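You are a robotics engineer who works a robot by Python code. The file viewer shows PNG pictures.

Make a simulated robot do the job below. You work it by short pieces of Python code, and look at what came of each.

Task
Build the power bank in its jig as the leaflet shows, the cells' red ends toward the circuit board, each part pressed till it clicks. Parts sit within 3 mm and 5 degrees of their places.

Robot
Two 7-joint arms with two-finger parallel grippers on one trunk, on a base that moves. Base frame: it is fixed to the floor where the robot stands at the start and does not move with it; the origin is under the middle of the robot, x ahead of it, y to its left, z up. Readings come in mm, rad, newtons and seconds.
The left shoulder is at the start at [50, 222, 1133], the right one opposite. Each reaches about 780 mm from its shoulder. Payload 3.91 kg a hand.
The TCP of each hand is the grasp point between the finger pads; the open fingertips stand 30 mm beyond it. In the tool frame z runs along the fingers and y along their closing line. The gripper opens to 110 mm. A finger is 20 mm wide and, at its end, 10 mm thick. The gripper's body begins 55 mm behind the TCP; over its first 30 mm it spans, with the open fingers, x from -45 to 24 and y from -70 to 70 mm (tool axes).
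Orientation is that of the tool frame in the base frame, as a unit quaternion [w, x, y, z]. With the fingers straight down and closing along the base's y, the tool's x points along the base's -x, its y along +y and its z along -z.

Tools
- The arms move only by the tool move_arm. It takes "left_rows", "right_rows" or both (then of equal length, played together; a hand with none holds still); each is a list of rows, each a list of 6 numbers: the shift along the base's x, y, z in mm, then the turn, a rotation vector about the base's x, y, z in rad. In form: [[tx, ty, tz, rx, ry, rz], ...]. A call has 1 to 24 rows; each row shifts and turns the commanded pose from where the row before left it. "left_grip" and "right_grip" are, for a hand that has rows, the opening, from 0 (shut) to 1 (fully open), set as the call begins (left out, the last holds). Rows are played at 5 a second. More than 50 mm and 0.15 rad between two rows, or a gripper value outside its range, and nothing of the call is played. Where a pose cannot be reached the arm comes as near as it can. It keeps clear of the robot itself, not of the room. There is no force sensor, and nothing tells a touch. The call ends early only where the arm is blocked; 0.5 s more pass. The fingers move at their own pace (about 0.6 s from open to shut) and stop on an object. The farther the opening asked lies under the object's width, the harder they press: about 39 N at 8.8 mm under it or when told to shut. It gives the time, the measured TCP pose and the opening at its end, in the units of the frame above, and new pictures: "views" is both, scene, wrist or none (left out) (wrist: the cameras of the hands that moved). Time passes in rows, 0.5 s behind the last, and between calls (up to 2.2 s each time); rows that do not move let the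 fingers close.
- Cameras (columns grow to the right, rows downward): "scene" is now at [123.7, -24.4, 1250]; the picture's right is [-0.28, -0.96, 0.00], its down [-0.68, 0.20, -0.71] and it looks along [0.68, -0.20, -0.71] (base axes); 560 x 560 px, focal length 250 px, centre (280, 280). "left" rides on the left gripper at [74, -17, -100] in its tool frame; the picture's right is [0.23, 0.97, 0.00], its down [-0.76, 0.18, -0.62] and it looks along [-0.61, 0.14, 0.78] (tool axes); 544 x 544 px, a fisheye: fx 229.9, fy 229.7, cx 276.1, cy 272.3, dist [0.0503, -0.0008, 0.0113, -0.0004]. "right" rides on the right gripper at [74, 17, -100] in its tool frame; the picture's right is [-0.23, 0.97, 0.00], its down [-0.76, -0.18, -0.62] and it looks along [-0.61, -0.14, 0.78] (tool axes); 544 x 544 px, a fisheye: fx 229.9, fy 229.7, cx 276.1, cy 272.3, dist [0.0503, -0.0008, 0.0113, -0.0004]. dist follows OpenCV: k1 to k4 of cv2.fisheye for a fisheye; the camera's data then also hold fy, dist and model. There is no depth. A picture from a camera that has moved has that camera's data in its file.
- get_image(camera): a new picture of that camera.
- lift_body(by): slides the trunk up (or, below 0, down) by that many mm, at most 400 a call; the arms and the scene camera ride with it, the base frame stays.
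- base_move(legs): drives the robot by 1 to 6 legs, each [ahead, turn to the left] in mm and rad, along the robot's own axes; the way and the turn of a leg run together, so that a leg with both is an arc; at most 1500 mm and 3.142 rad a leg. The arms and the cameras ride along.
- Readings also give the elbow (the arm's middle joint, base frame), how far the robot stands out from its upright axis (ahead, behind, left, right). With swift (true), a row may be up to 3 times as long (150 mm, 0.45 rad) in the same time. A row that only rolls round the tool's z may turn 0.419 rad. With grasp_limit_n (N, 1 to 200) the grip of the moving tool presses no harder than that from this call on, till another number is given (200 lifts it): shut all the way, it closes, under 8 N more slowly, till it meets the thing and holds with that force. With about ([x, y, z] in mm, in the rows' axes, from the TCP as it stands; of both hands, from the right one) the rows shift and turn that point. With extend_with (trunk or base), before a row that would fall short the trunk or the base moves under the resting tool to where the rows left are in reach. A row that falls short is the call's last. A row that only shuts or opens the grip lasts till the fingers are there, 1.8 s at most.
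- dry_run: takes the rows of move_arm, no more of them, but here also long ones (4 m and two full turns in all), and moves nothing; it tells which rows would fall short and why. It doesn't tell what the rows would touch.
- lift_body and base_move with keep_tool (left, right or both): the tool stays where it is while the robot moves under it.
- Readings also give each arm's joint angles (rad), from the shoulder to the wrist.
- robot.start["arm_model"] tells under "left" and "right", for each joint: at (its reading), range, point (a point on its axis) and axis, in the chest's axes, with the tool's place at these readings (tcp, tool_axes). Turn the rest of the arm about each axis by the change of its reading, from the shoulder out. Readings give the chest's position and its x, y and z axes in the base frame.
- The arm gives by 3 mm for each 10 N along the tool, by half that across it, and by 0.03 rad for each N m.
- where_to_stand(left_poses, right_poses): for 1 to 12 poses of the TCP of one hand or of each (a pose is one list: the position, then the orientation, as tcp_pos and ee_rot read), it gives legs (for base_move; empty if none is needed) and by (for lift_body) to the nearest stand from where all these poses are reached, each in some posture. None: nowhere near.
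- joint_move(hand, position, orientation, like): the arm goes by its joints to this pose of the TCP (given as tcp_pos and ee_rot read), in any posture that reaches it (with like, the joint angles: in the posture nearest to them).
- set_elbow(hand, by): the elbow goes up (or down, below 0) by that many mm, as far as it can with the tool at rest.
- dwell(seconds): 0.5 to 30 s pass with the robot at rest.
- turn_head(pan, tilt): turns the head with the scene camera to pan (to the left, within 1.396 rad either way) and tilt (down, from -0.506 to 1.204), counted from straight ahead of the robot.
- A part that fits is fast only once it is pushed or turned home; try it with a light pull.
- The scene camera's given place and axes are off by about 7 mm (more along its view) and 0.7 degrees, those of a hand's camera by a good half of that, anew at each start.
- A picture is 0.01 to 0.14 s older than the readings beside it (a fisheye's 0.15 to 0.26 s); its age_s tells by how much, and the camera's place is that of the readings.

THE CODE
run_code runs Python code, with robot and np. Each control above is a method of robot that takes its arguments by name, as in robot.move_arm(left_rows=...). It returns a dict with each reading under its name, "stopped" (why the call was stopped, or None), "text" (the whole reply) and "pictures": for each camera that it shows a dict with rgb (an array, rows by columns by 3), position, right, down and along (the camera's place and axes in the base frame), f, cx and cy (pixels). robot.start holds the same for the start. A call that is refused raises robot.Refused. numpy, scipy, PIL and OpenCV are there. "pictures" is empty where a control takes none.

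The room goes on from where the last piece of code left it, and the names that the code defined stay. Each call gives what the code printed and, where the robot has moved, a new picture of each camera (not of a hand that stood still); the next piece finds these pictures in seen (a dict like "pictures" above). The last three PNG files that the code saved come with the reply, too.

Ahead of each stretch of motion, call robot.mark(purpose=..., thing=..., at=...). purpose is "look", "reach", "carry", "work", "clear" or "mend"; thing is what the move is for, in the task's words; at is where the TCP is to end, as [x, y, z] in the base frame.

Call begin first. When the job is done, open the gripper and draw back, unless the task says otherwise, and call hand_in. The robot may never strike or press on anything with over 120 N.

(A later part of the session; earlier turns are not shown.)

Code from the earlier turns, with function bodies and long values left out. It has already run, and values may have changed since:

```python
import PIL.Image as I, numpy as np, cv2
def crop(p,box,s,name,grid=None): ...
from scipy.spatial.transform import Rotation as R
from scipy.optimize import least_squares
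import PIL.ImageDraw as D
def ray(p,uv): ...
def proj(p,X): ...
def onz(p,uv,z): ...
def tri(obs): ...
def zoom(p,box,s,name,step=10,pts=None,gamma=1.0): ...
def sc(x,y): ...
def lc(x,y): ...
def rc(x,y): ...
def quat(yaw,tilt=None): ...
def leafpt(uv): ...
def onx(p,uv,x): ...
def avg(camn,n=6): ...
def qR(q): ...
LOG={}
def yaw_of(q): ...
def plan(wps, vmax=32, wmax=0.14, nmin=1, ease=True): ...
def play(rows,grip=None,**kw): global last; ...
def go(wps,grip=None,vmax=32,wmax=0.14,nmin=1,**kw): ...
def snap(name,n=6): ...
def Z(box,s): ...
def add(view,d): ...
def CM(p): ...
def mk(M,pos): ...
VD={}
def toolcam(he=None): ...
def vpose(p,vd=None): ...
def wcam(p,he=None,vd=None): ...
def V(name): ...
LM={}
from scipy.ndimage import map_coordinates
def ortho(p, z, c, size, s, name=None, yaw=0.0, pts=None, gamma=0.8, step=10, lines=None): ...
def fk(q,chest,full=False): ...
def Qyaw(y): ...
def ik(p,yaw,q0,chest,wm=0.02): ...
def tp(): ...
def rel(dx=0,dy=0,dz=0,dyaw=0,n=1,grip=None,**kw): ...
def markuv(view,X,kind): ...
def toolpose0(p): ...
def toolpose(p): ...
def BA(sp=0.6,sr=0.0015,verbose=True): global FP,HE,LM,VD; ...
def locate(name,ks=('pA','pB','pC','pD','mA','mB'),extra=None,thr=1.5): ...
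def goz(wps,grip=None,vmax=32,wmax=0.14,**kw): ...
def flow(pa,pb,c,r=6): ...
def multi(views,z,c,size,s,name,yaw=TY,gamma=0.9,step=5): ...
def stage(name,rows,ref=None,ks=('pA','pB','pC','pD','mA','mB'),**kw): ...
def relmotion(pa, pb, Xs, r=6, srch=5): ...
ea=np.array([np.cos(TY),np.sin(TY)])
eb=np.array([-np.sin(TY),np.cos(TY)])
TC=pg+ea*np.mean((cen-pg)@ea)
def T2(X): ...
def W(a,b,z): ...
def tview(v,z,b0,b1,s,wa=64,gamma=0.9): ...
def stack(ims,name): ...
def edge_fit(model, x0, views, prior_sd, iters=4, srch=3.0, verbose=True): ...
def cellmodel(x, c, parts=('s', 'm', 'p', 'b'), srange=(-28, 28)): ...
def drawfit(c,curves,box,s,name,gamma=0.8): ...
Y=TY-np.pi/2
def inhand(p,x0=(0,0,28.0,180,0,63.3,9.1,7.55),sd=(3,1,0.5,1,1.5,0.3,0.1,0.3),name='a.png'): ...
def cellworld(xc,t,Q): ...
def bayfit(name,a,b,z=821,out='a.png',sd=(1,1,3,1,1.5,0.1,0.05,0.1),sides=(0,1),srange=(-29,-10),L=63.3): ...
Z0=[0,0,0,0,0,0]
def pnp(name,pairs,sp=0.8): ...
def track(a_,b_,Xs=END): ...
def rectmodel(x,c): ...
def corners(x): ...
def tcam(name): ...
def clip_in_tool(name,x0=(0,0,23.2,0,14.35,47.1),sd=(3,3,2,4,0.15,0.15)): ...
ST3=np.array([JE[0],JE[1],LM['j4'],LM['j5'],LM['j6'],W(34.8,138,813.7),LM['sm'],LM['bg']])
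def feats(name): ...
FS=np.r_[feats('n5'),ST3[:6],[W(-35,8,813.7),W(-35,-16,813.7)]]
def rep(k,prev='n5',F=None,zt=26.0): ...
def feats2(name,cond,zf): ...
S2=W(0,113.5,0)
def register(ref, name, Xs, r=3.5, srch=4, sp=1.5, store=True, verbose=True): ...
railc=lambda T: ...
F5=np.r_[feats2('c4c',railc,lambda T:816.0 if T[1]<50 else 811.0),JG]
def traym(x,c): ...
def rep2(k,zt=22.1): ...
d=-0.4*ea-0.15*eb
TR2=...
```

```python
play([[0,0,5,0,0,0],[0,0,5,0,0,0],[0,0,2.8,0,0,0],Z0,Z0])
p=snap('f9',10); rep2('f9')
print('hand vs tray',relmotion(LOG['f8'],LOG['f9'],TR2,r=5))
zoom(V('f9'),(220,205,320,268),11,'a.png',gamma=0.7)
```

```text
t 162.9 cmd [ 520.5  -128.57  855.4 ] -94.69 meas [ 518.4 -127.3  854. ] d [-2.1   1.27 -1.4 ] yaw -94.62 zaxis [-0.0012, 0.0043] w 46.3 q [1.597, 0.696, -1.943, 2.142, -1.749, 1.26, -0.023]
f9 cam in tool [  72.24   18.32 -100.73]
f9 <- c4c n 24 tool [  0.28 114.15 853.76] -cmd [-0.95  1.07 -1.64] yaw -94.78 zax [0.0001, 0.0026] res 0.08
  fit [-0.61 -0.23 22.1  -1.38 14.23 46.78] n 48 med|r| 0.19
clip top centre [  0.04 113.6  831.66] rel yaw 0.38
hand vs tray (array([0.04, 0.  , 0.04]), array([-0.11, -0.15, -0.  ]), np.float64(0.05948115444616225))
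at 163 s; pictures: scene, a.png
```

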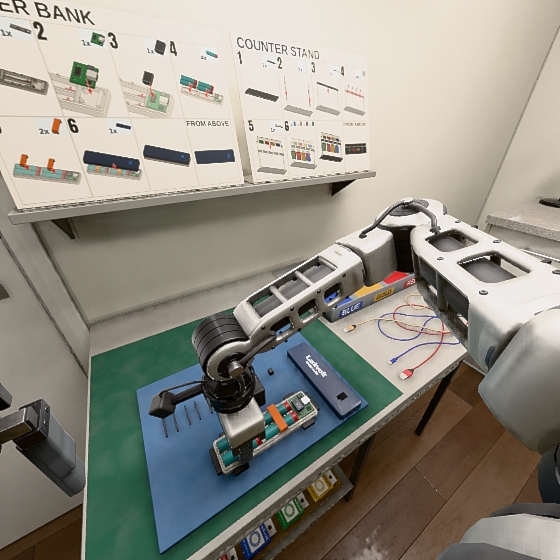

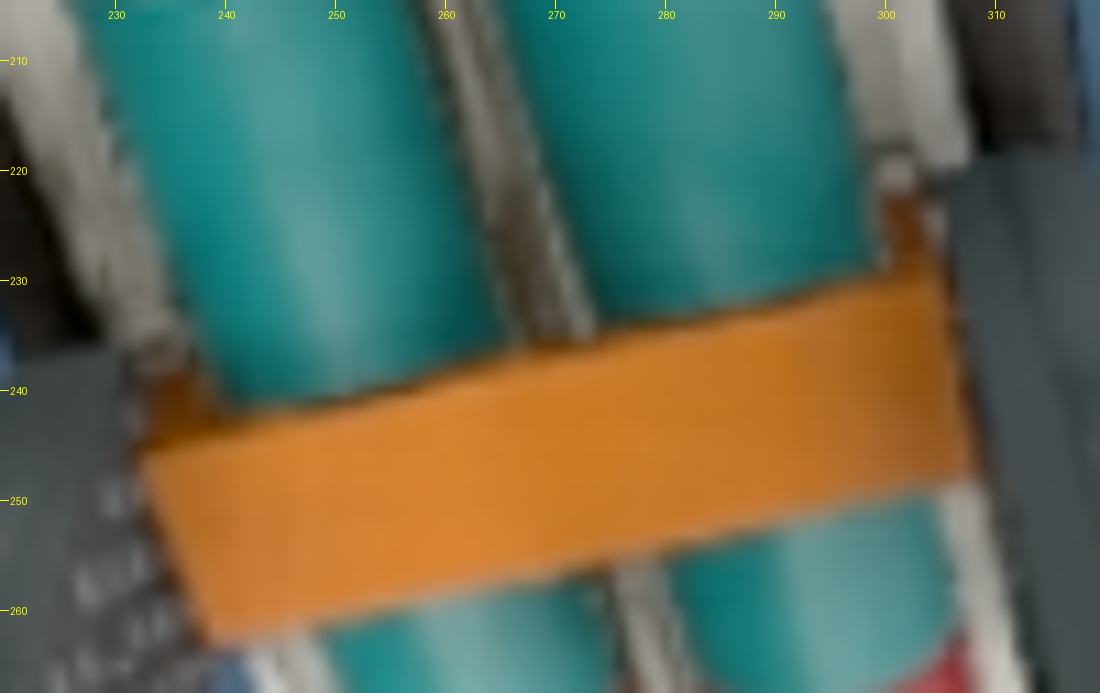

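```python
def band_pts(name,a0,b0,z0,r=9.0):
    # red/teal boundary points of a cell, found along the cell's axis direction
    c=V(name); im=np.array(c['rgb'],float); red=im[...,0]-0.5*(im[...,1]+im[...,2]); out=[]
    cam=T2(c['position'])
    for th in np.radians(np.arange(-70,71,7)):
        n=np.array([np.sin(th),np.cos(th)]); P=np.array([a0+r*n[0],z0+r*n[1]])
        vd=np.array([cam[0]-P[0],cam[2]-P[1]]); 
        if vd@n/np.linalg.norm(vd)<0.45: continue
        bs=np.arange(b0-3,b0+3,0.1); uv=proj(c,np.array([W(P[0],b,P[1]) for b in bs]))
        pr=map_coordinates(red,[uv[:,1],uv[:,0]],order=1); lo,hi=pr[-5:].mean(),pr[:5].mean()
        if hi<30 or lo>-10: continue
        k=np.where(pr<(lo+hi)/2)[0][0]; f=((lo+hi)/2-pr[k-1])/(pr[k]-pr[k-1]); out.append((th,uv[k-1]+f*(uv[k]-uv[k-1])))
    return c,out
def fit_band(views,a0,b0,z0=818.8,r=9.0):
    D_=[band_pts(v,a0,b0,z0,r) for v in views]
    def res(x):
        o=[]
        for c,pts in D_:
            for th,uv in pts:
                d=ray(c,uv)[0]; p0=np.array(c['position']); 
                d=np.array([d[:2]@ea,d[:2]@eb,d[2]]); p0=np.array([(p0[:2]-TC)@ea,(p0[:2]-TC)@eb,p0[2]])
                q=np.array([p0[0]-x[0],p0[2]-x[2]]); e=d[[0,2]]; A=e@e; B=q@e; Cc=q@q-r*r
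                s=(-B-np.sqrt(max(B*B-A*Cc,0)))/A; o.append((p0[1]+s*d[1]-x[1])/0.15)
        return np.r_[o,(x[0]-a0)/1.0]
    s=least_squares(res,[a0,b0,z0],loss='soft_l1'); return s.x,[len(p) for c,p in D_],np.median(np.abs(s.fun))*0.15
c=V('n2')
for u in [(275,138),(286,182),(146,175),(162,210)]: print(T2(onz(c,np.array([u],float),827.8)[0]))
```

```text
[ 13.96  19.26 827.8 ]
[ -8.69  18.29 827.8 ]
[ 14.4   89.28 827.8 ]
[ -7.35  88.93 827.8 ]
at 163 s; pictures: none, as the robot has not moved
```

```python
register('n5','n13',FS,store=False)
for nm,a0,b0 in [('cell1',11.2,18.3),('cell2',-11.2,18.3),('cell3',11.2,89.5),('cell4',-11.2,89.5)]:
    for views in (['n1','n2','n4','n5'],['n2','n13','n15'],['n2','f5','f6'] if b0>50 else ['n1','n11','n12']):
        try: print(nm,views,*[np.round(v,2) for v in fit_band(views,a0,b0)])
        except Exception as e: print(nm,views,e)
```

```text
n13 <- n5 n 25 tool [  0.84  42.12 859.95] -cmd [-0.93  0.27 -0.25] yaw -93.08 zax [0.0027, -0.0031] res 0.09
cell1 ['n1', 'n2', 'n4', 'n5'] [ 11.16  18.18 819.71] [17 17 13 18] 0.09
cell1 ['n2', 'n13', 'n15'] [ 11.2   18.08 819.41] [17 18 18] 0.05
cell1 ['n1', 'n11', 'n12'] [ 11.24  18.27 819.65] [17 18 18] 0.03
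cell2 ['n1', 'n2', 'n4', 'n5'] [-11.01  18.23 819.51] [17 17 14 17] 0.09
cell2 ['n2', 'n13', 'n15'] [-11.02  18.15 819.24] [17 17 17] 0.03
cell2 ['n1', 'n11', 'n12'] [-11.07  18.31 819.5 ] [17 17 17] 0.04
cell3 ['n1', 'n2', 'n4', 'n5'] [ 11.64  89.92 819.65] [17 17 18 18] 0.07
cell3 ['n2', 'n13', 'n15'] [ 11.65  89.98 819.43] [17 18 18] 0.03
cell3 ['n2', 'f5', 'f6'] [ 11.61  90.2  819.1 ] [17 18 17] 0.06
cell4 ['n1', 'n2', 'n4', 'n5'] [-11.07  90.   819.42] [17 17 17 17] 0.07
cell4 ['n2', 'n13', 'n15'] [-11.11  90.09 819.18] [17 17 17] 0.03
cell4 ['n2', 'f5', 'f6'] [-11.11  90.22 818.96] [17 17 17] 0.06
at 163 s; pictures: none, as the robot has not moved
```

```python
ims=[]
for v in ['v13','v16','v29','c1b']:
    im=tview(v,821.3,-36,16,10,wa=60); ims.append(im); print(v,T2(V(v)['position']))
w,h=ims[0].size; o=I.new('RGB',(2*w,2*h))
for i,im in enumerate(ims): o.paste(im,((i%2)*w,(i//2)*h))
o.save('a.png')
```

```text
v13 [ 21.09  61.84 972.  ]
v16 [ 21.86  70.56 963.49]
v29 [ 20.23  69.3  979.47]
c1b [ 31.56 115.88 965.1 ]
at 163 s; pictures: a.png
```

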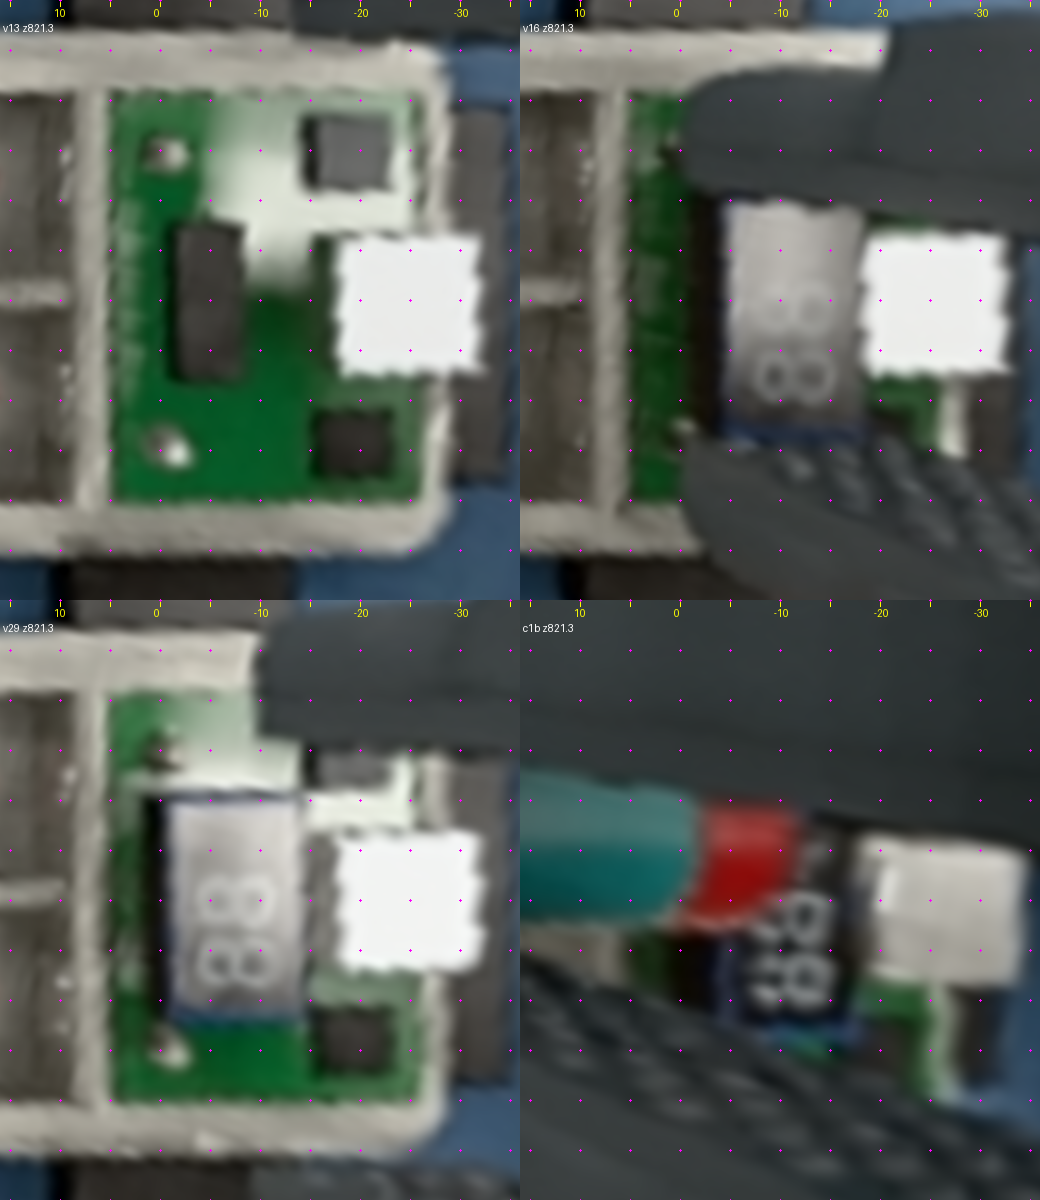

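```python
TF=np.array([LM[k] for k in ['pA','pB','pC','pD','mA','mB']]+[W(0,8,823.3),W(-20,77.5,823.3),W(20,77.5,823.3),W(0,75,823.3)])
SF=np.r_[feats2('v19',lambda T:(T[:,0]>70)&(T[:,0]<135)&(T[:,1]>-20)&(T[:,1]<140),lambda T:816.0 if T[1]<50 else 811.0)]
for a_,b_ in [('v10','v11'),('v11','v12'),('v17','v18'),('v18','v19'),('v19','v20'),('v19','v21'),('v23','v24'),('v24','v25'),('v25','v26'),('v26','v27'),('v27','v28'),('v19','v27')]:
    d1=relmotion(LOG[a_],LOG[b_],TF,r=5,srch=6); d2=relmotion(LOG[a_],LOG[b_],SF,r=5,srch=6)
    print(a_,b_,'cmd dz %.1f'%(LOG[b_]['cmd'][2]-LOG[a_]['cmd'][2]),'vs tray',d1[0].round(2),d1[1].round(2),'%.2f'%d1[2],'| vs static',d2[0].round(2),d2[1].round(2),'%.2f'%d2[2])
```

```text
v10 v11 cmd dz -4.0 vs tray [ 0.18  0.23 -1.49] [-0.1  -0.6  -0.14] 0.15 | vs static [ 0.48  0.35 -1.52] [-0.11  0.21 -0.05] 0.08
v11 v12 cmd dz 6.2 vs tray [ 0.55 -0.38  0.49] [ 0.05 -1.29  0.15] 0.31 | vs static [ 0.58 -0.75  1.41] [ 0.09 -0.14  0.09] 0.08
v17 v18 cmd dz -4.5 vs tray [-0.3  -0.08 -0.74] [-0.16 -0.22 -0.06] 0.10 | vs static [-0.17  0.07 -1.16] [-0.24 -0.14 -0.07] 0.03
v18 v19 cmd dz -2.5 vs tray [-0.05  0.02 -0.03] [-0.02 -0.17 -0.02] 0.05 | vs static [-0.03  0.08  0.16] [0.02 0.01 0.04] 0.03
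v19 v20 cmd dz 10.3 vs tray [-0.42  0.36  1.22] [0.19 0.57 0.17] 0.35 | vs static [-0.78  0.74  1.63] [ 0.04  0.23 -0.1 ] 0.04
v19 v21 cmd dz 12.9 vs tray [-0.3   0.34  3.99] [0.71 0.69 0.06] 0.60 | vs static [-0.67  0.81  4.84] [ 0.19  0.11 -0.09] 0.08
v23 v24 cmd dz -1.5 vs tray [-0.01  0.02 -1.29] [-0.05  0.1   0.05] 0.10 | vs static [ 0.    0.1  -0.83] [ 0.    0.4  -0.05] 0.05
v24 v25 cmd dz -1.5 vs tray [-0.13  0.09 -0.73] [-0.11 -0.29 -0.09] 0.14 | vs static [-0.08  0.03 -1.23] [-0.07 -0.36 -0.01] 0.04
v25 v26 cmd dz -2.0 vs tray [-0.38  0.04 -0.26] [-0.28 -0.21  0.11] 0.20 | vs static [-0.5   0.07 -0.62] [-0.05 -0.17  0.05] 0.04
v26 v27 cmd dz -4.0 vs tray [-0.06  0.01 -0.08] [-0.21 -0.23 -0.01] 0.05 | vs static [ 0.1  -0.05 -0.52] [-0.01 -0.21  0.06] 0.03
v27 v28 cmd dz 10.4 vs tray [-0.38  0.01  0.55] [ 0.49 -0.65  0.1 ] 0.33 | vs static [-0.91  0.13  1.09] [ 0.06  0.23 -0.2 ] 0.07
v19 v27 cmd dz 0.4 vs tray [-0.53  0.42  0.09] [-0.33 -0.12  0.07] 0.07 | vs static [-0.61  0.69 -0.58] [ 0.11 -0.32  0.05] 0.05
at 163 s; pictures: none, as the robot has not moved
```

```python
ims=[]
for v in ['c1i','c1j','c1k','c2h','c2i','c2j','c3i','c3j','c4i']:
    im=zoom(V(v),(215,165,335,285),3,'a.png',gamma=0.8,step=20); D.Draw(im).text((150,340),v,fill=(255,255,0)); ims.append(im)
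o=I.new('RGB',(1080,1080))
for i,im in enumerate(ims): o.paste(im,((i%3)*360,(i//3)*360))
o.save('a.png')
```

```text
at 163 s; pictures: a.png
```

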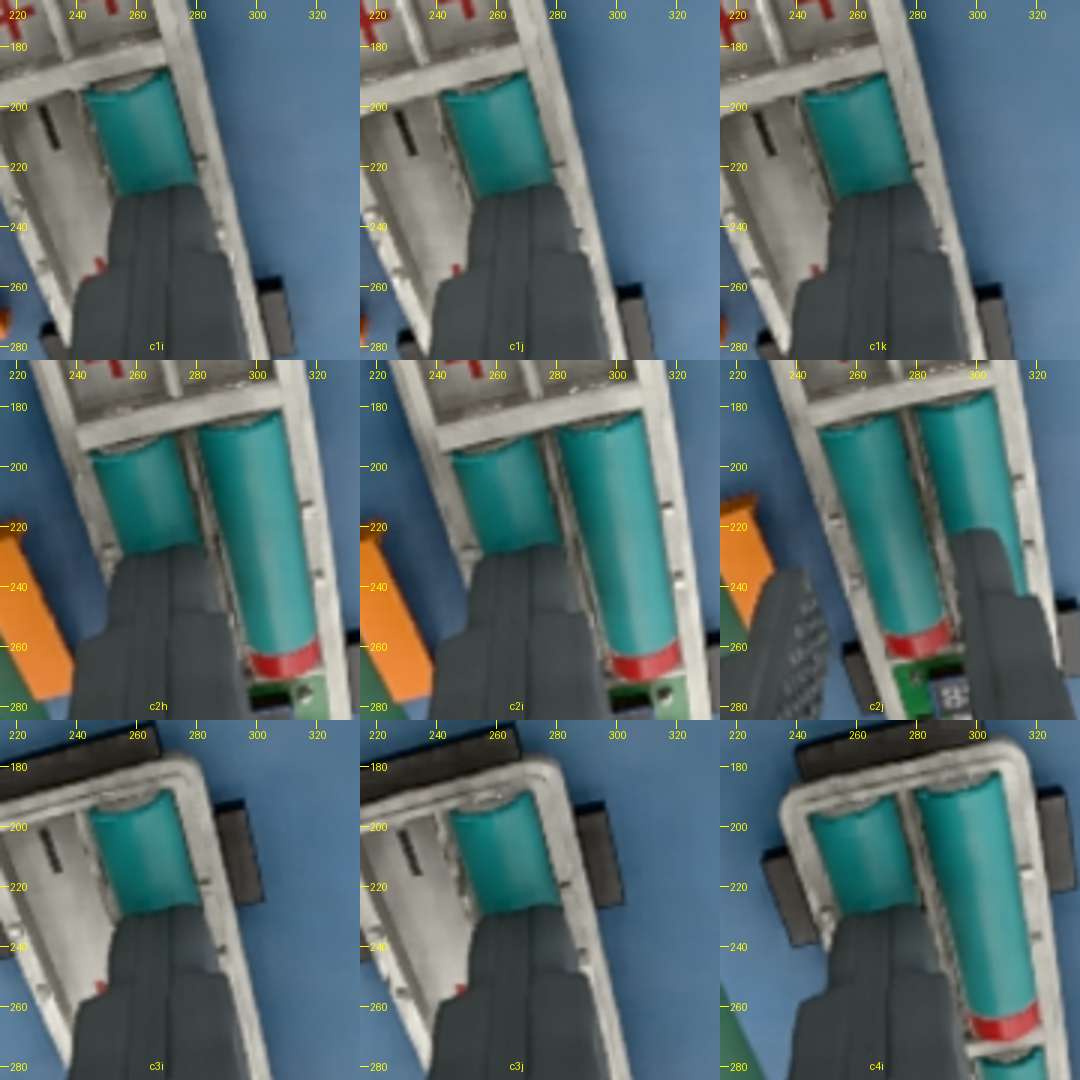

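```python
FA=np.r_[feats2('n5',lambda T:(T[:,0]>70)&(T[:,0]<135)&(T[:,1]>-20)&(T[:,1]<200),lambda T:816.0 if T[1]<50 else 811.0),ST3[:6]]
for k in ['c1f','c1g','c1h','c1i','c1j','c1k','c1m','c2g','c2h','c2i','c2j','k1','k2','n14','n15','n16','n7','n8']:
    keep=VD.get(k); 
    if k in VD and np.abs(VD[k][:3]).max()>4: VD.pop(k)
    t,Q=register('n5',k,FA,store=False,verbose=False); print(k,'tool',T2(t),'dz %.2f'%(t[2]-LOG[k]['cmd'][2]))
for k in ['c3f','c3g','c3h','c3i','c3j','c4f','c4g','c4h','c4i','f7','f8']:
    if k in VD and np.abs(VD[k][:3]).max()>4: VD.pop(k)
    t,Q=register('c4c',k,F5,store=False,verbose=False); print(k,'tool',T2(t),'dz %.2f'%(t[2]-LOG[k]['cmd'][2]))
```

```text
c1f tool [ 11.4   42.77 863.13] dz 0.13
c1g tool [ 11.47  42.44 864.63] dz 2.63
c1h tool [ 11.69  42.36 863.94] dz 3.94
c1i tool [ 11.91  42.49 861.73] dz 4.23
c1j tool [ 12.26  42.58 858.62] dz 5.12
c1k tool [ 12.36  42.63 858.53] dz 8.03
c1m tool [ 10.88  42.48 858.57] dz 3.47
c2g tool [-11.03  41.99 866.16] dz 0.86
c2h tool [-11.07  43.53 859.01] dz 1.21
c2i tool [-11.08  43.58 858.41] dz 5.61
c2j tool [-11.34  43.25 874.32] dz -0.48
k1 tool [-11.94  41.83 858.93] dz 2.33
k2 tool [-10.43  42.46 858.9 ] dz 2.30
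n14 tool [  0.61  42.18 858.08] dz 0.88
n15 tool [ -0.09  42.49 857.13] dz 9.93
n16 tool [ -0.8   41.64 858.39] dz -1.21
n7 tool [  0.84  41.7  854.03] dz 1.73
n8 tool [  0.37  41.92 853.34] dz 7.04
c3f tool [ 10.96 114.81 866.61] dz -0.89
c3g tool [ 11.33 114.96 862.4 ] dz 1.90
c3h tool [ 11.43 114.8  861.28] dz 3.28
c3i tool [ 11.53 114.97 859.38] dz 3.38
c3j tool [ 11.43 114.99 858.23] dz 7.23
c4f tool [-11.51 115.04 867.16] dz -0.84
c4g tool [-10.34 115.68 861.61] dz 0.61
c4h tool [ -9.96 115.82 859.85] dz 2.05
c4i tool [-10.2  115.82 858.3 ] dz 7.50
f7 tool [  0.68 114.3  854.44] dz 1.24
f8 tool [  0.43 114.61 853.01] dz 10.41
at 163 s; pictures: none, as the robot has not moved
```

```python
ims=[]
for v in ['n1','f1','v2','v3','v5','v7']:
    c=V(v); print(v,np.round(c['position'],0))
    im=ortho(c,826,(539,-328),(210,90),4,'a.png',gamma=0.6,step=20); D.Draw(im).text((150,30),v,fill=(255,255,0)); ims.append(im)
o=I.new('RGB',(360*3,840))
for i,im in enumerate(ims[:3]): o.paste(im,(i*360,0))
o.save('a.png')
o=I.new('RGB',(360*3,840))
for i,im in enumerate(ims[3:]): o.paste(im,(i*360,0))
o.save('b.png')
```

```text
n1 [ 537. -228.  959.]
f1 [ 621. -149.  960.]
v2 [ 481. -225. 1001.]
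v3 [ 565. -248.  980.]
v5 [ 614. -229. 1049.]
v7 [ 614. -229.  938.]
at 163 s; pictures: a.png, b.png
```

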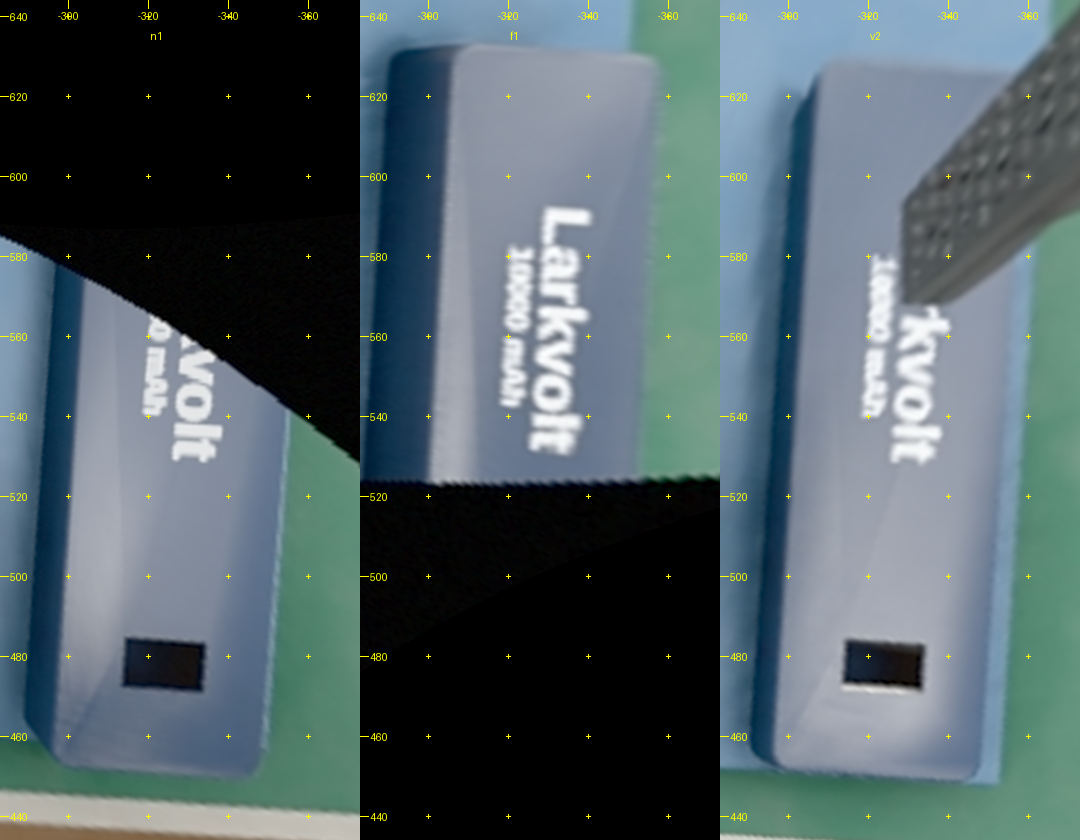

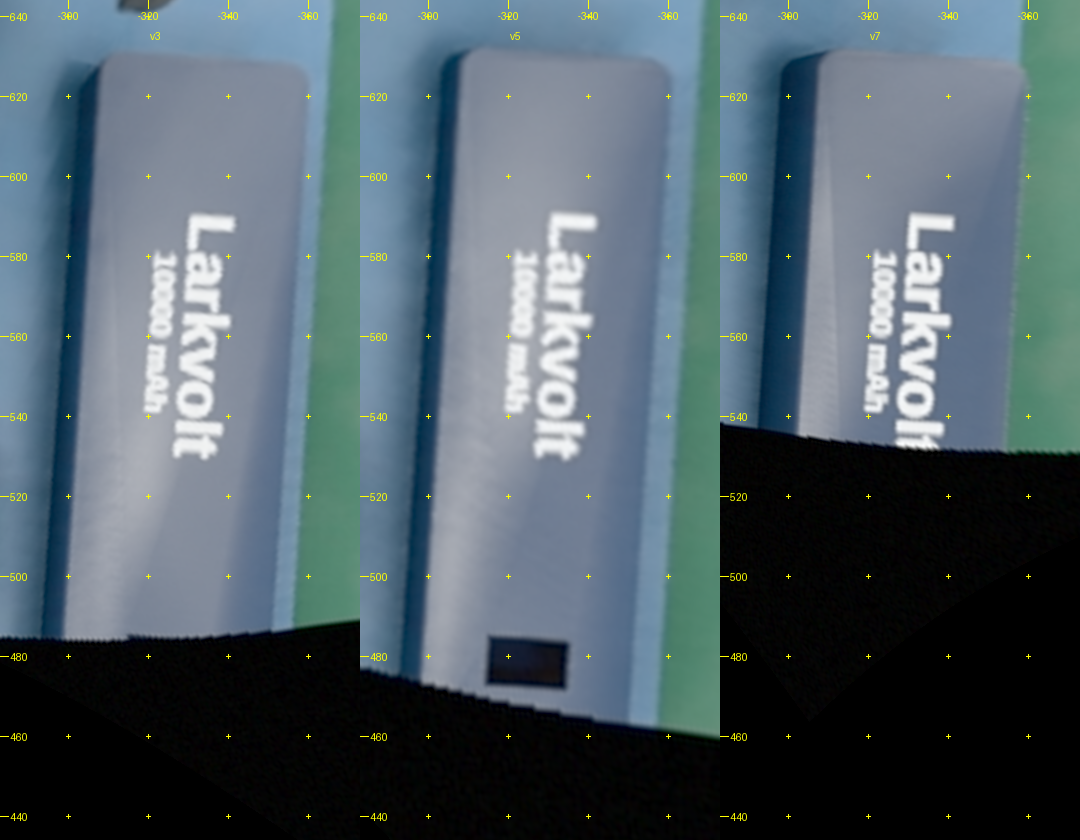

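```python
register('n5','f1',FA,store=True)
def lidmodel(x,c):
    y=np.radians(x[3]); u=np.array([np.cos(y),np.sin(y),0]); v=np.array([-np.sin(y),np.cos(y),0]); C=np.array(x[:3]); l,w=x[4]/2,x[5]/2
    s=np.linspace(-0.9,0.9,40)[:,None]; s2=np.linspace(-0.65,0.65,12)[:,None]
    return [C+w*v+s*l*u,C-w*v+s*l*u,C+l*u+s2*w*v,C-l*u+s2*w*v]
for vs in (['n1','n2','v3','v5','v7','f1'],['n1','v3','v5'],['n2','v5','v7']):
    LID=edge_fit(lidmodel,[540.3,-328.4,825.5,-3.8,179.5,52],[V(v) for v in vs],[3,3,3,2,4,3],iters=5)
LID=edge_fit(lidmodel,[540.3,-328.4,825.5,-3.8,179.5,52],[V(v) for v in ['n1','n2','v3','v5','v7','f1']],[3,3,3,2,4,3],iters=5)
def lidbot(x,c):
    y=np.radians(LID[3]); u=np.array([np.cos(y),np.sin(y),0]); v=np.array([-np.sin(y),np.cos(y),0]); C=np.r_[LID[:2],x[1]]
    return [C+x[0]*v+np.linspace(-0.9,0.9,40)[:,None]*LID[4]/2*u]
print(edge_fit(lidbot,[26.3,808],[V(v) for v in ['n1','n2','v3','v5','v7','f1']],[2,0.01]))
print(edge_fit(lidbot,[26.3,808],[V(v) for v in ['n1','n2','v3','v5','v7','f1']],[2,2]))
# window
for v,c0 in [('n1',None),('n2',None),('v5',None)]:
    x=edge_fit(rectmodel,[478.5,-324.2,LID[2],-3.8,12.5,20.3],[V(v)],[2,2,0.01,2,2,2])
ims=[]
for v in ['n1','v5','f1']:
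    c=V(v); pts=np.concatenate(lidmodel(LID,c)); uv=proj(c,pts); m=(np.hypot(*(uv-[276,272]).T)<265); uv=uv[m]
    lo=np.floor(uv.min(0)).astype(int)-20; hi=np.ceil(uv.max(0)).astype(int)+20; lo=lo.clip(0,543); hi=hi.clip(0,543)
    zoom(c,(lo[0],lo[1],hi[0],hi[1]),5,v+'_l.png',pts=uv[::2],gamma=0.6,step=20)
```

```text
f1 <- n5 n 7 tool [168.89  60.62 860.19] -cmd [-3.53 -3.22  0.19] yaw -18.93 zax [-0.0008, 0.0001] res 0.56
  fit [ 540.11 -329.93  823.83   -3.83  181.59   53.17] n 321 med|r| 0.16
  fit [ 539.99 -330.22  823.22   -3.79  182.25   53.3 ] n 203 med|r| 0.11
  fit [ 540.24 -329.86  824.17   -3.95  181.31   53.19] n 163 med|r| 0.12
  fit [ 540.11 -329.93  823.83   -3.83  181.59   53.17] n 321 med|r| 0.16
  fit [ 26.81 808.  ] n 170 med|r| 0.21
[ 26.81 808.  ]
  fit [ 26.77 807.91] n 170 med|r| 0.21
[ 26.77 807.91]
  fit [ 476.82 -325.55  823.83   -4.13   12.45   20.49] n 48 med|r| 0.06
  fit [ 476.83 -325.53  823.83   -3.97   12.47   20.49] n 48 med|r| 0.05
  fit [ 477.03 -325.75  823.83   -4.39   12.04   20.29] n 23 med|r| 0.06
at 163 s; pictures: n1_l.png, v5_l.png, f1_l.png
```

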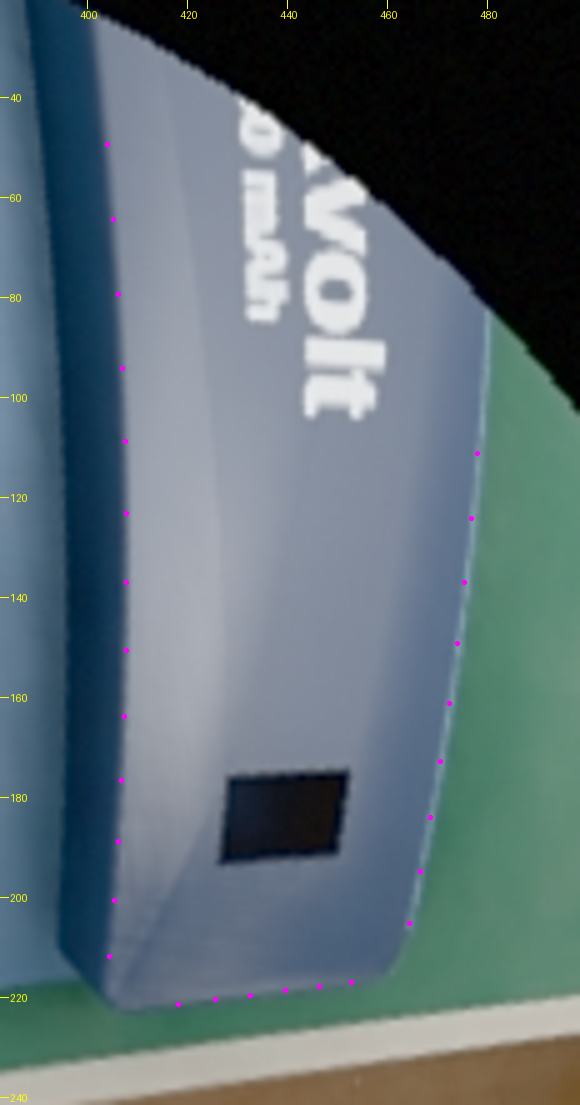

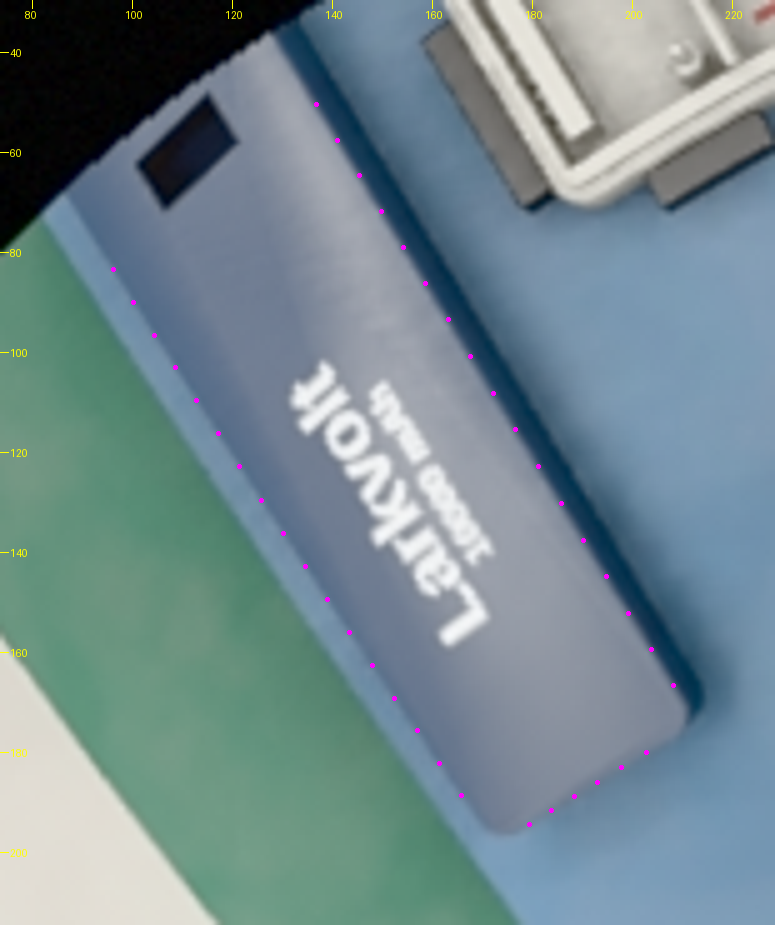

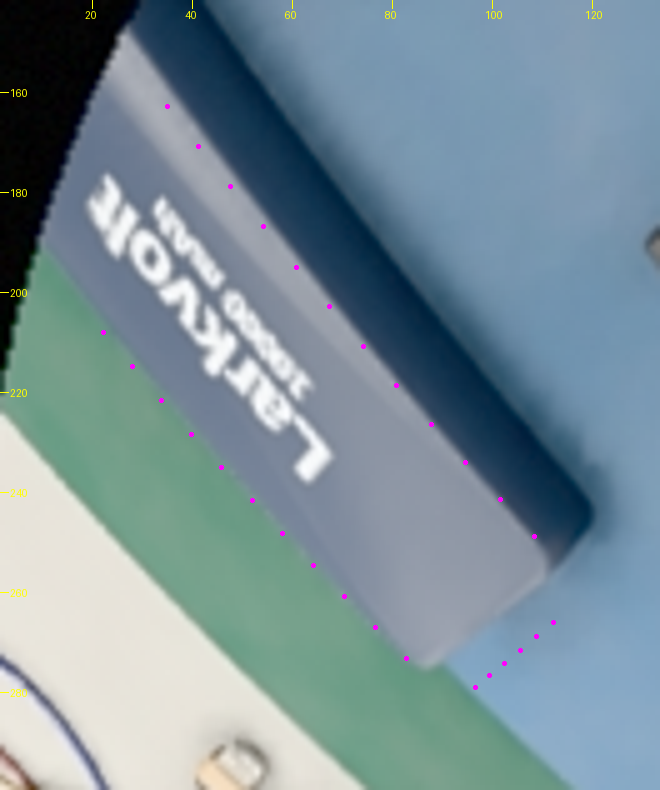

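```python
VD.pop('f1',None)
LID=edge_fit(lidmodel,[540.3,-329.8,824,-3.8,181.5,53],[V(v) for v in ['n1','n2','v3','v5','v7']],[3,3,3,2,4,3],iters=5)
play([[0.1,0.2,-2.4,0,0,0]])
robot.mark(purpose='reach',thing='lid',at=[540.1,-330.0,844])
rows,_=plan([[520.5,-131,872,Y-0.02],[521,-150,886,Y-0.06]],vmax=18)
play([Z0]+rows,grip=67/110)
```

```text
fit [ 540.16 -329.76  824.13   -3.86  181.3    53.1 ] n 290 med|r| 0.17
t 163.4 cmd [ 520.6  -128.37  853.  ] -94.69 meas [ 518.4 -127.2  853.6] d [-2.2   1.17  0.6 ] yaw -94.62 zaxis [0.0001, 0.0028] w 46.3 q [1.597, 0.695, -1.943, 2.14, -1.751, 1.26, -0.021]
t 165.1 cmd [ 521. -150.  886.] -97.22 meas [ 519.5 -150.9  886.4] d [-1.5 -0.9  0.4] yaw -96.97 zaxis [0.0015, 0.0013] w 67.3 q [1.667, 0.796, -1.904, 2.197, -1.674, 1.316, -0.047]
at 165 s; pictures: scene, right
```

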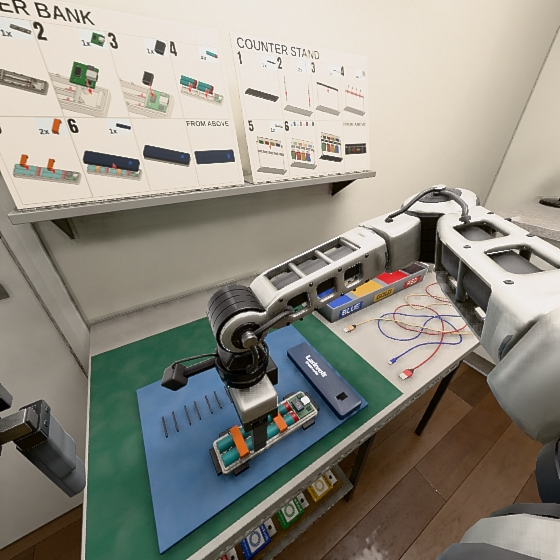

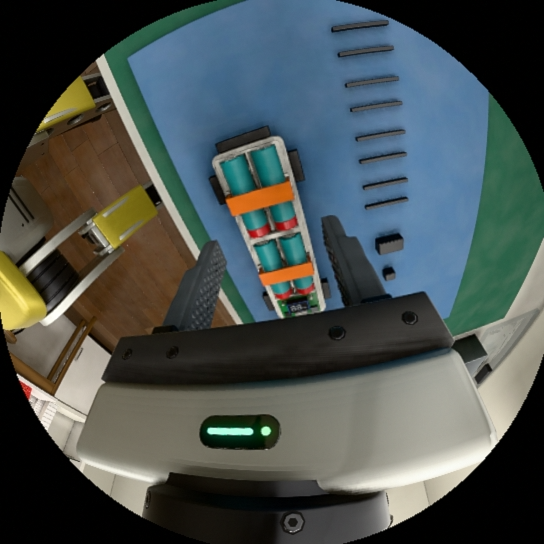

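```python
p=snap('g1',10); p['free']=True
t,Q=register('c4c','g1',F5,srch=6)
c=V('g1')
uv=proj(c,np.array([W(a,b,817) for a in(-26.7,26.7) for b in range(-25,146,10)]+[W(a,151,817) for a in range(-20,21,10)]))
zoom(c,(195,110,355,320),5,'a.png',gamma=0.8)
zoom(c,(195,110,355,320),5,'b.png',gamma=0.8,pts=uv)
```

```text
g1 cam in tool [  73.22   17.7  -100.57]
g1 <- c4c n 26 tool [  1.61  93.21 885.84] -cmd [-1.5   1.52 -0.16] yaw -97.19 zax [0.0062, -0.0003] res 0.16
at 165 s; pictures: a.png, b.png
```

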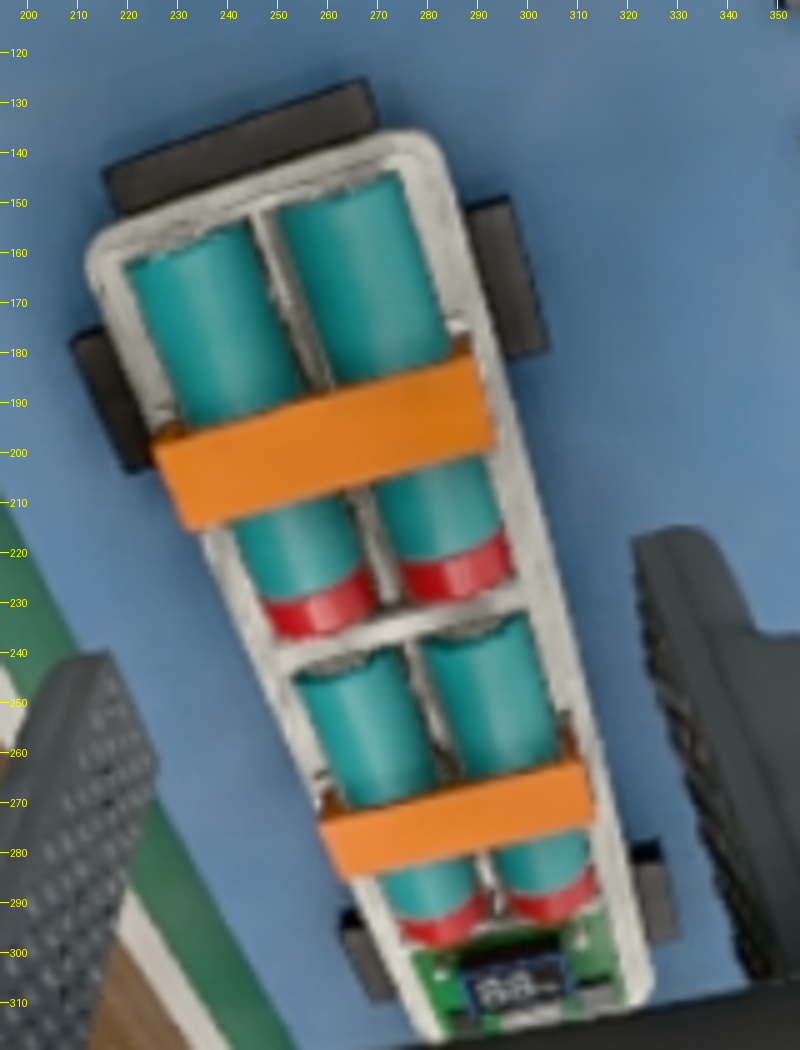

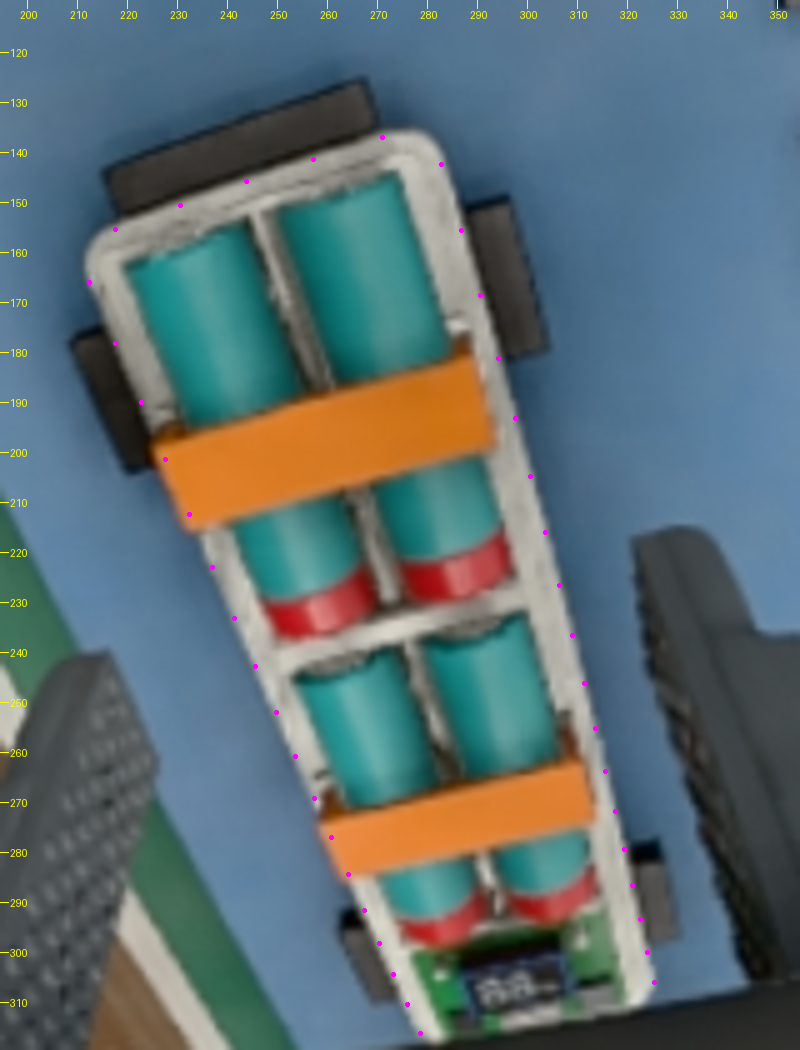

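```python
def tray2(x,c):
    f=lambda a,b,z:W(a+x[0]-np.radians(x[2])*(b-60),b+np.radians(x[2])*a,z)
    return [np.array([f(-x[3],b,817) for b in np.r_[np.linspace(-24,22,10),np.linspace(54,100,12),np.linspace(126,144,6)]]),np.array([f(x[3],b,817) for b in np.linspace(-22,144,34)]),np.array([f(a,x[1],817) for a in np.linspace(-18,18,10)])]
TG=edge_fit(tray2,[0,151,0,26.7],[V('g1')],[2,2,1,1])
def jigm(x,c):
    L=lambda a,b0,b1:np.array([W(a,b,813.7) for b in np.linspace(b0,b1,8)])
    return [L(x[0],117,135),L(x[1],117,135),L(x[2],-14,4),L(x[3],-14,4),np.array([W(a,x[4],813.7) for a in np.linspace(-16,16,10)])]
JGx=edge_fit(jigm,[-35,35,-35,35,158.7],[V('g1')],[2]*5)
yl=np.radians(LID[3]-180)
goz([[528,-215,892,Y-0.45],[540,-320,882,yl+0.12],[541.0,-329.5,864,yl]],vmax=36)
```

```text
fit [ -0.09 151.53  -0.17  26.96] n 72 med|r| 0.08
  fit [-35.08  35.17 -35.72  34.9  159.94] n 42 med|r| 0.07
t 168.0 cmd [ 541.  -329.5  864. ] -183.86 meas [ 538.6 -331.5  864.9] d [-2.4 -2.   0.9] yaw 176.22 zaxis [0.0021, 0.0019] w 67.3 q [1.686, 1.314, -1.984, 2.059, -1.689, 1.29, 0.822]
at 168 s; pictures: scene, right
```

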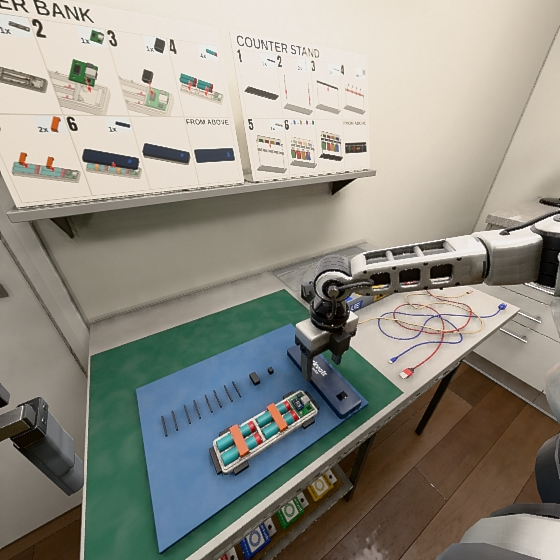

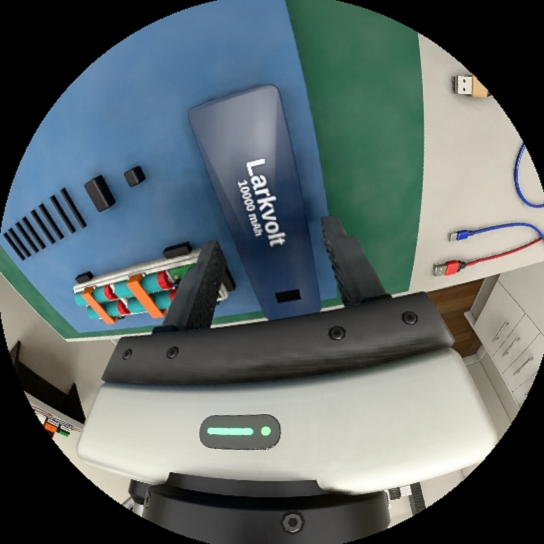

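```python
p=snap('l1',8); p['free']=True
t,Q=toolpose(p); print(t)
c=V('l1')
def lidtool(x,c):
    y=np.radians(x[3]); u=np.array([np.cos(y),np.sin(y),0]); v=np.array([-np.sin(y),np.cos(y),0]); C=np.array(x[:3]); l,w=x[4]/2,x[5]/2
    s=np.linspace(0.3,0.9,20)[:,None]; s2=np.linspace(-0.65,0.65,12)[:,None]
    wc=C-63.4*u; s3=np.linspace(-0.8,0.8,6)[:,None]
    return [C+w*v+s*l*u,C-w*v+s*l*u,C+l*u+s2*w*v,C-l*u+s2*w*v,wc+10.25*v+s3*6.2*u,wc-10.25*v+s3*6.2*u,wc+6.23*u+s3*10*v,wc-6.23*u+s3*10*v]
x0=np.r_[(LID[:3]-t)@Q,0,181.5,53.2]; print(x0)
x=edge_fit(lidtool,x0,[tcam('l1')],[3,3,3,2,0.3,0.2])
uv=proj(toolcam(),np.concatenate(lidtool(x,None)))
zoom(c,(170,60,380,330),4,'a.png',gamma=0.7,pts=uv[::2],step=20)
```

```text
l1 cam in tool [ 75.71  17.25 -99.69]
[ 540.34 -331.04  864.1 ]
[ -0.3   -1.2   39.97   0.   181.5   53.2 ]
  fit [  0.17  -0.99  40.62   0.06 181.55  52.19] n 83 med|r| 0.11
at 168 s; pictures: a.png
```

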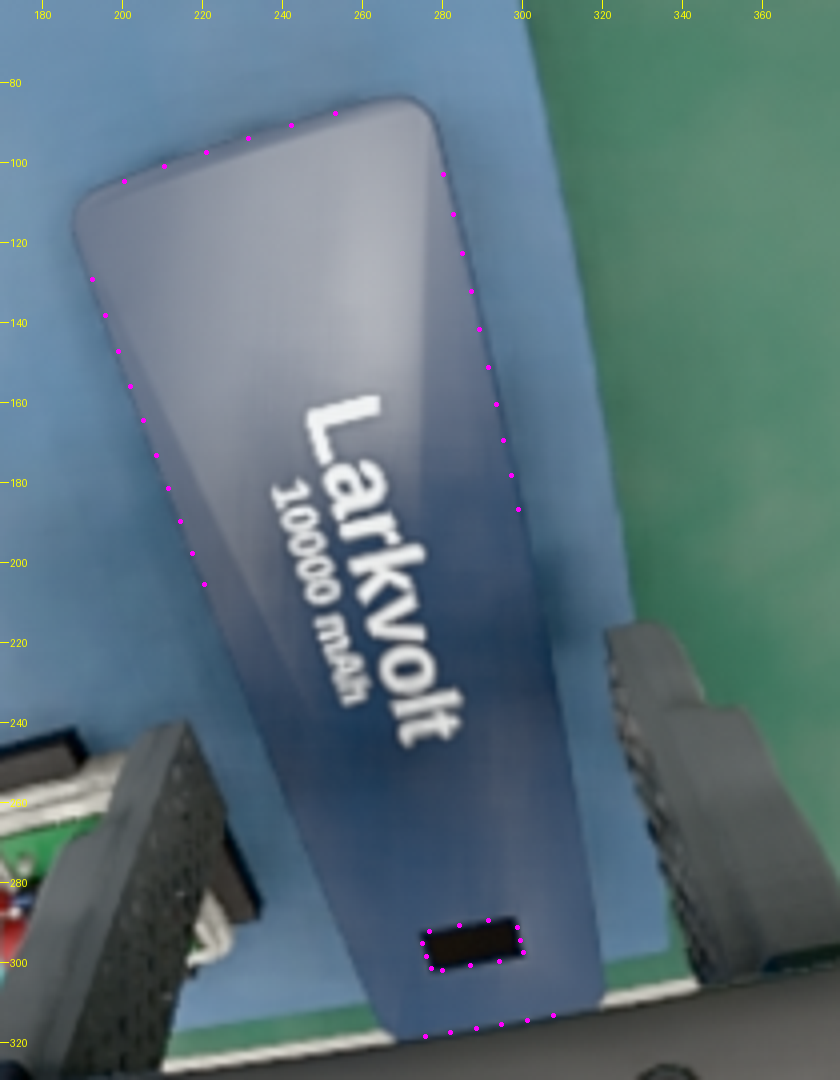

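```python
goz([[541.2,-328.6,843.8,yl]],vmax=10)
```

```text
t 169.0 cmd [ 541.2 -328.6  843.8] -183.86 meas [ 537.9 -330.2  844.2] d [-3.3 -1.6  0.4] yaw 176.33 zaxis [0.0, -0.0] w 67.3 q [1.637, 1.293, -2.0, 2.04, -1.726, 1.236, 0.833]
at 169 s; pictures: scene, right
```

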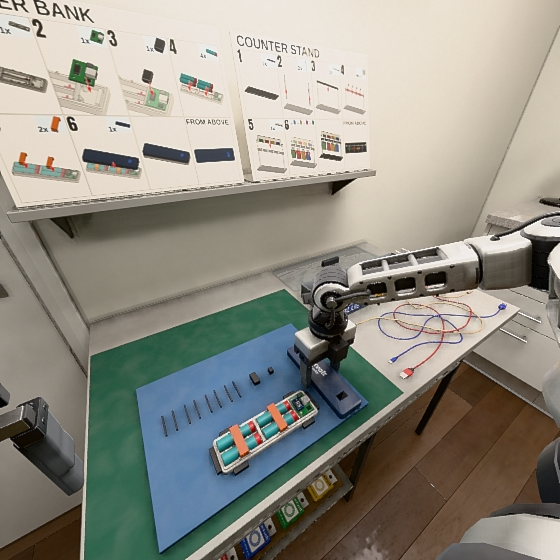

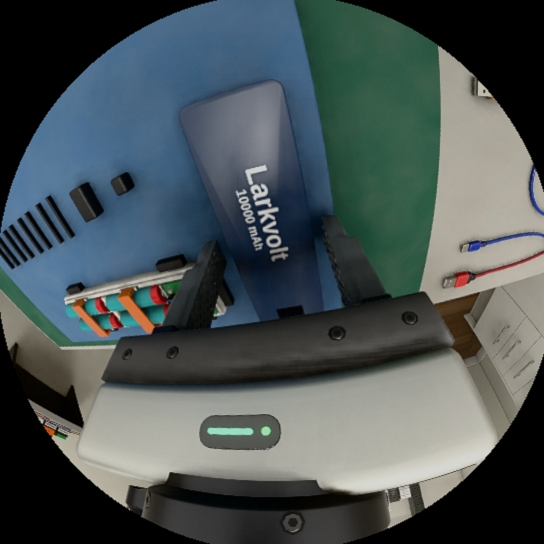

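```python
p=snap('l2',8); p['free']=True
def lidtool(x,c):
    # x: cx,cy,cz,yaw,l,w,pitch,roll
    Rm=R.from_euler('zyx',[x[3],x[6],x[7]],degrees=True).as_matrix(); u,v=Rm[:,0],Rm[:,1]; C=np.array(x[:3]); l,w=x[4]/2,x[5]/2
    s=np.r_[np.linspace(0.25,0.9,20)][:,None]; s2=np.linspace(-0.65,0.65,12)[:,None]
    wc=C-63.4*u; s3=np.linspace(-0.8,0.8,6)[:,None]; s4=np.linspace(-0.7,-0.45,6)[:,None]
    return [C+w*v+s*l*u,C-w*v+s*l*u,C+l*u+s2*w*v,wc+10.25*v+s3*6.2*u,wc-10.25*v+s3*6.2*u,wc+6.23*u+s3*10*v,wc-6.23*u+s3*10*v]
XL2=edge_fit(lidtool,[0,0,20.3,0,181.5,52.2,0,0],[tcam('l2')],[3,3,3,2,0.1,0.1,0.2,0.1])
uv=proj(toolcam(),np.concatenate(lidtool(XL2,None)))
zoom(V('l2'),(160,50,380,335),4,'a.png',gamma=0.7,pts=uv[::2],step=20)
if abs(XL2[1])<1.2 and 18.5<XL2[2]<22.5: play([Z0],grip=0.0,grasp_limit_n=38)
```

```text
l2 cam in tool [  74.68   17.66 -100.9 ]
  fit [ -0.19   0.4   21.94   0.26 181.51  52.17  -0.01  -0.  ] n 69 med|r| 0.12
t 170.0 cmd [ 541.2 -328.6  843.8] -183.86 meas [ 538.  -330.4  844.2] d [-3.2 -1.8  0.4] yaw 176.33 zaxis [0.002, -0.0001] w 53.0 q [1.637, 1.293, -2.0, 2.039, -1.726, 1.236, 0.831]
at 170 s; pictures: scene, right, a.png
```

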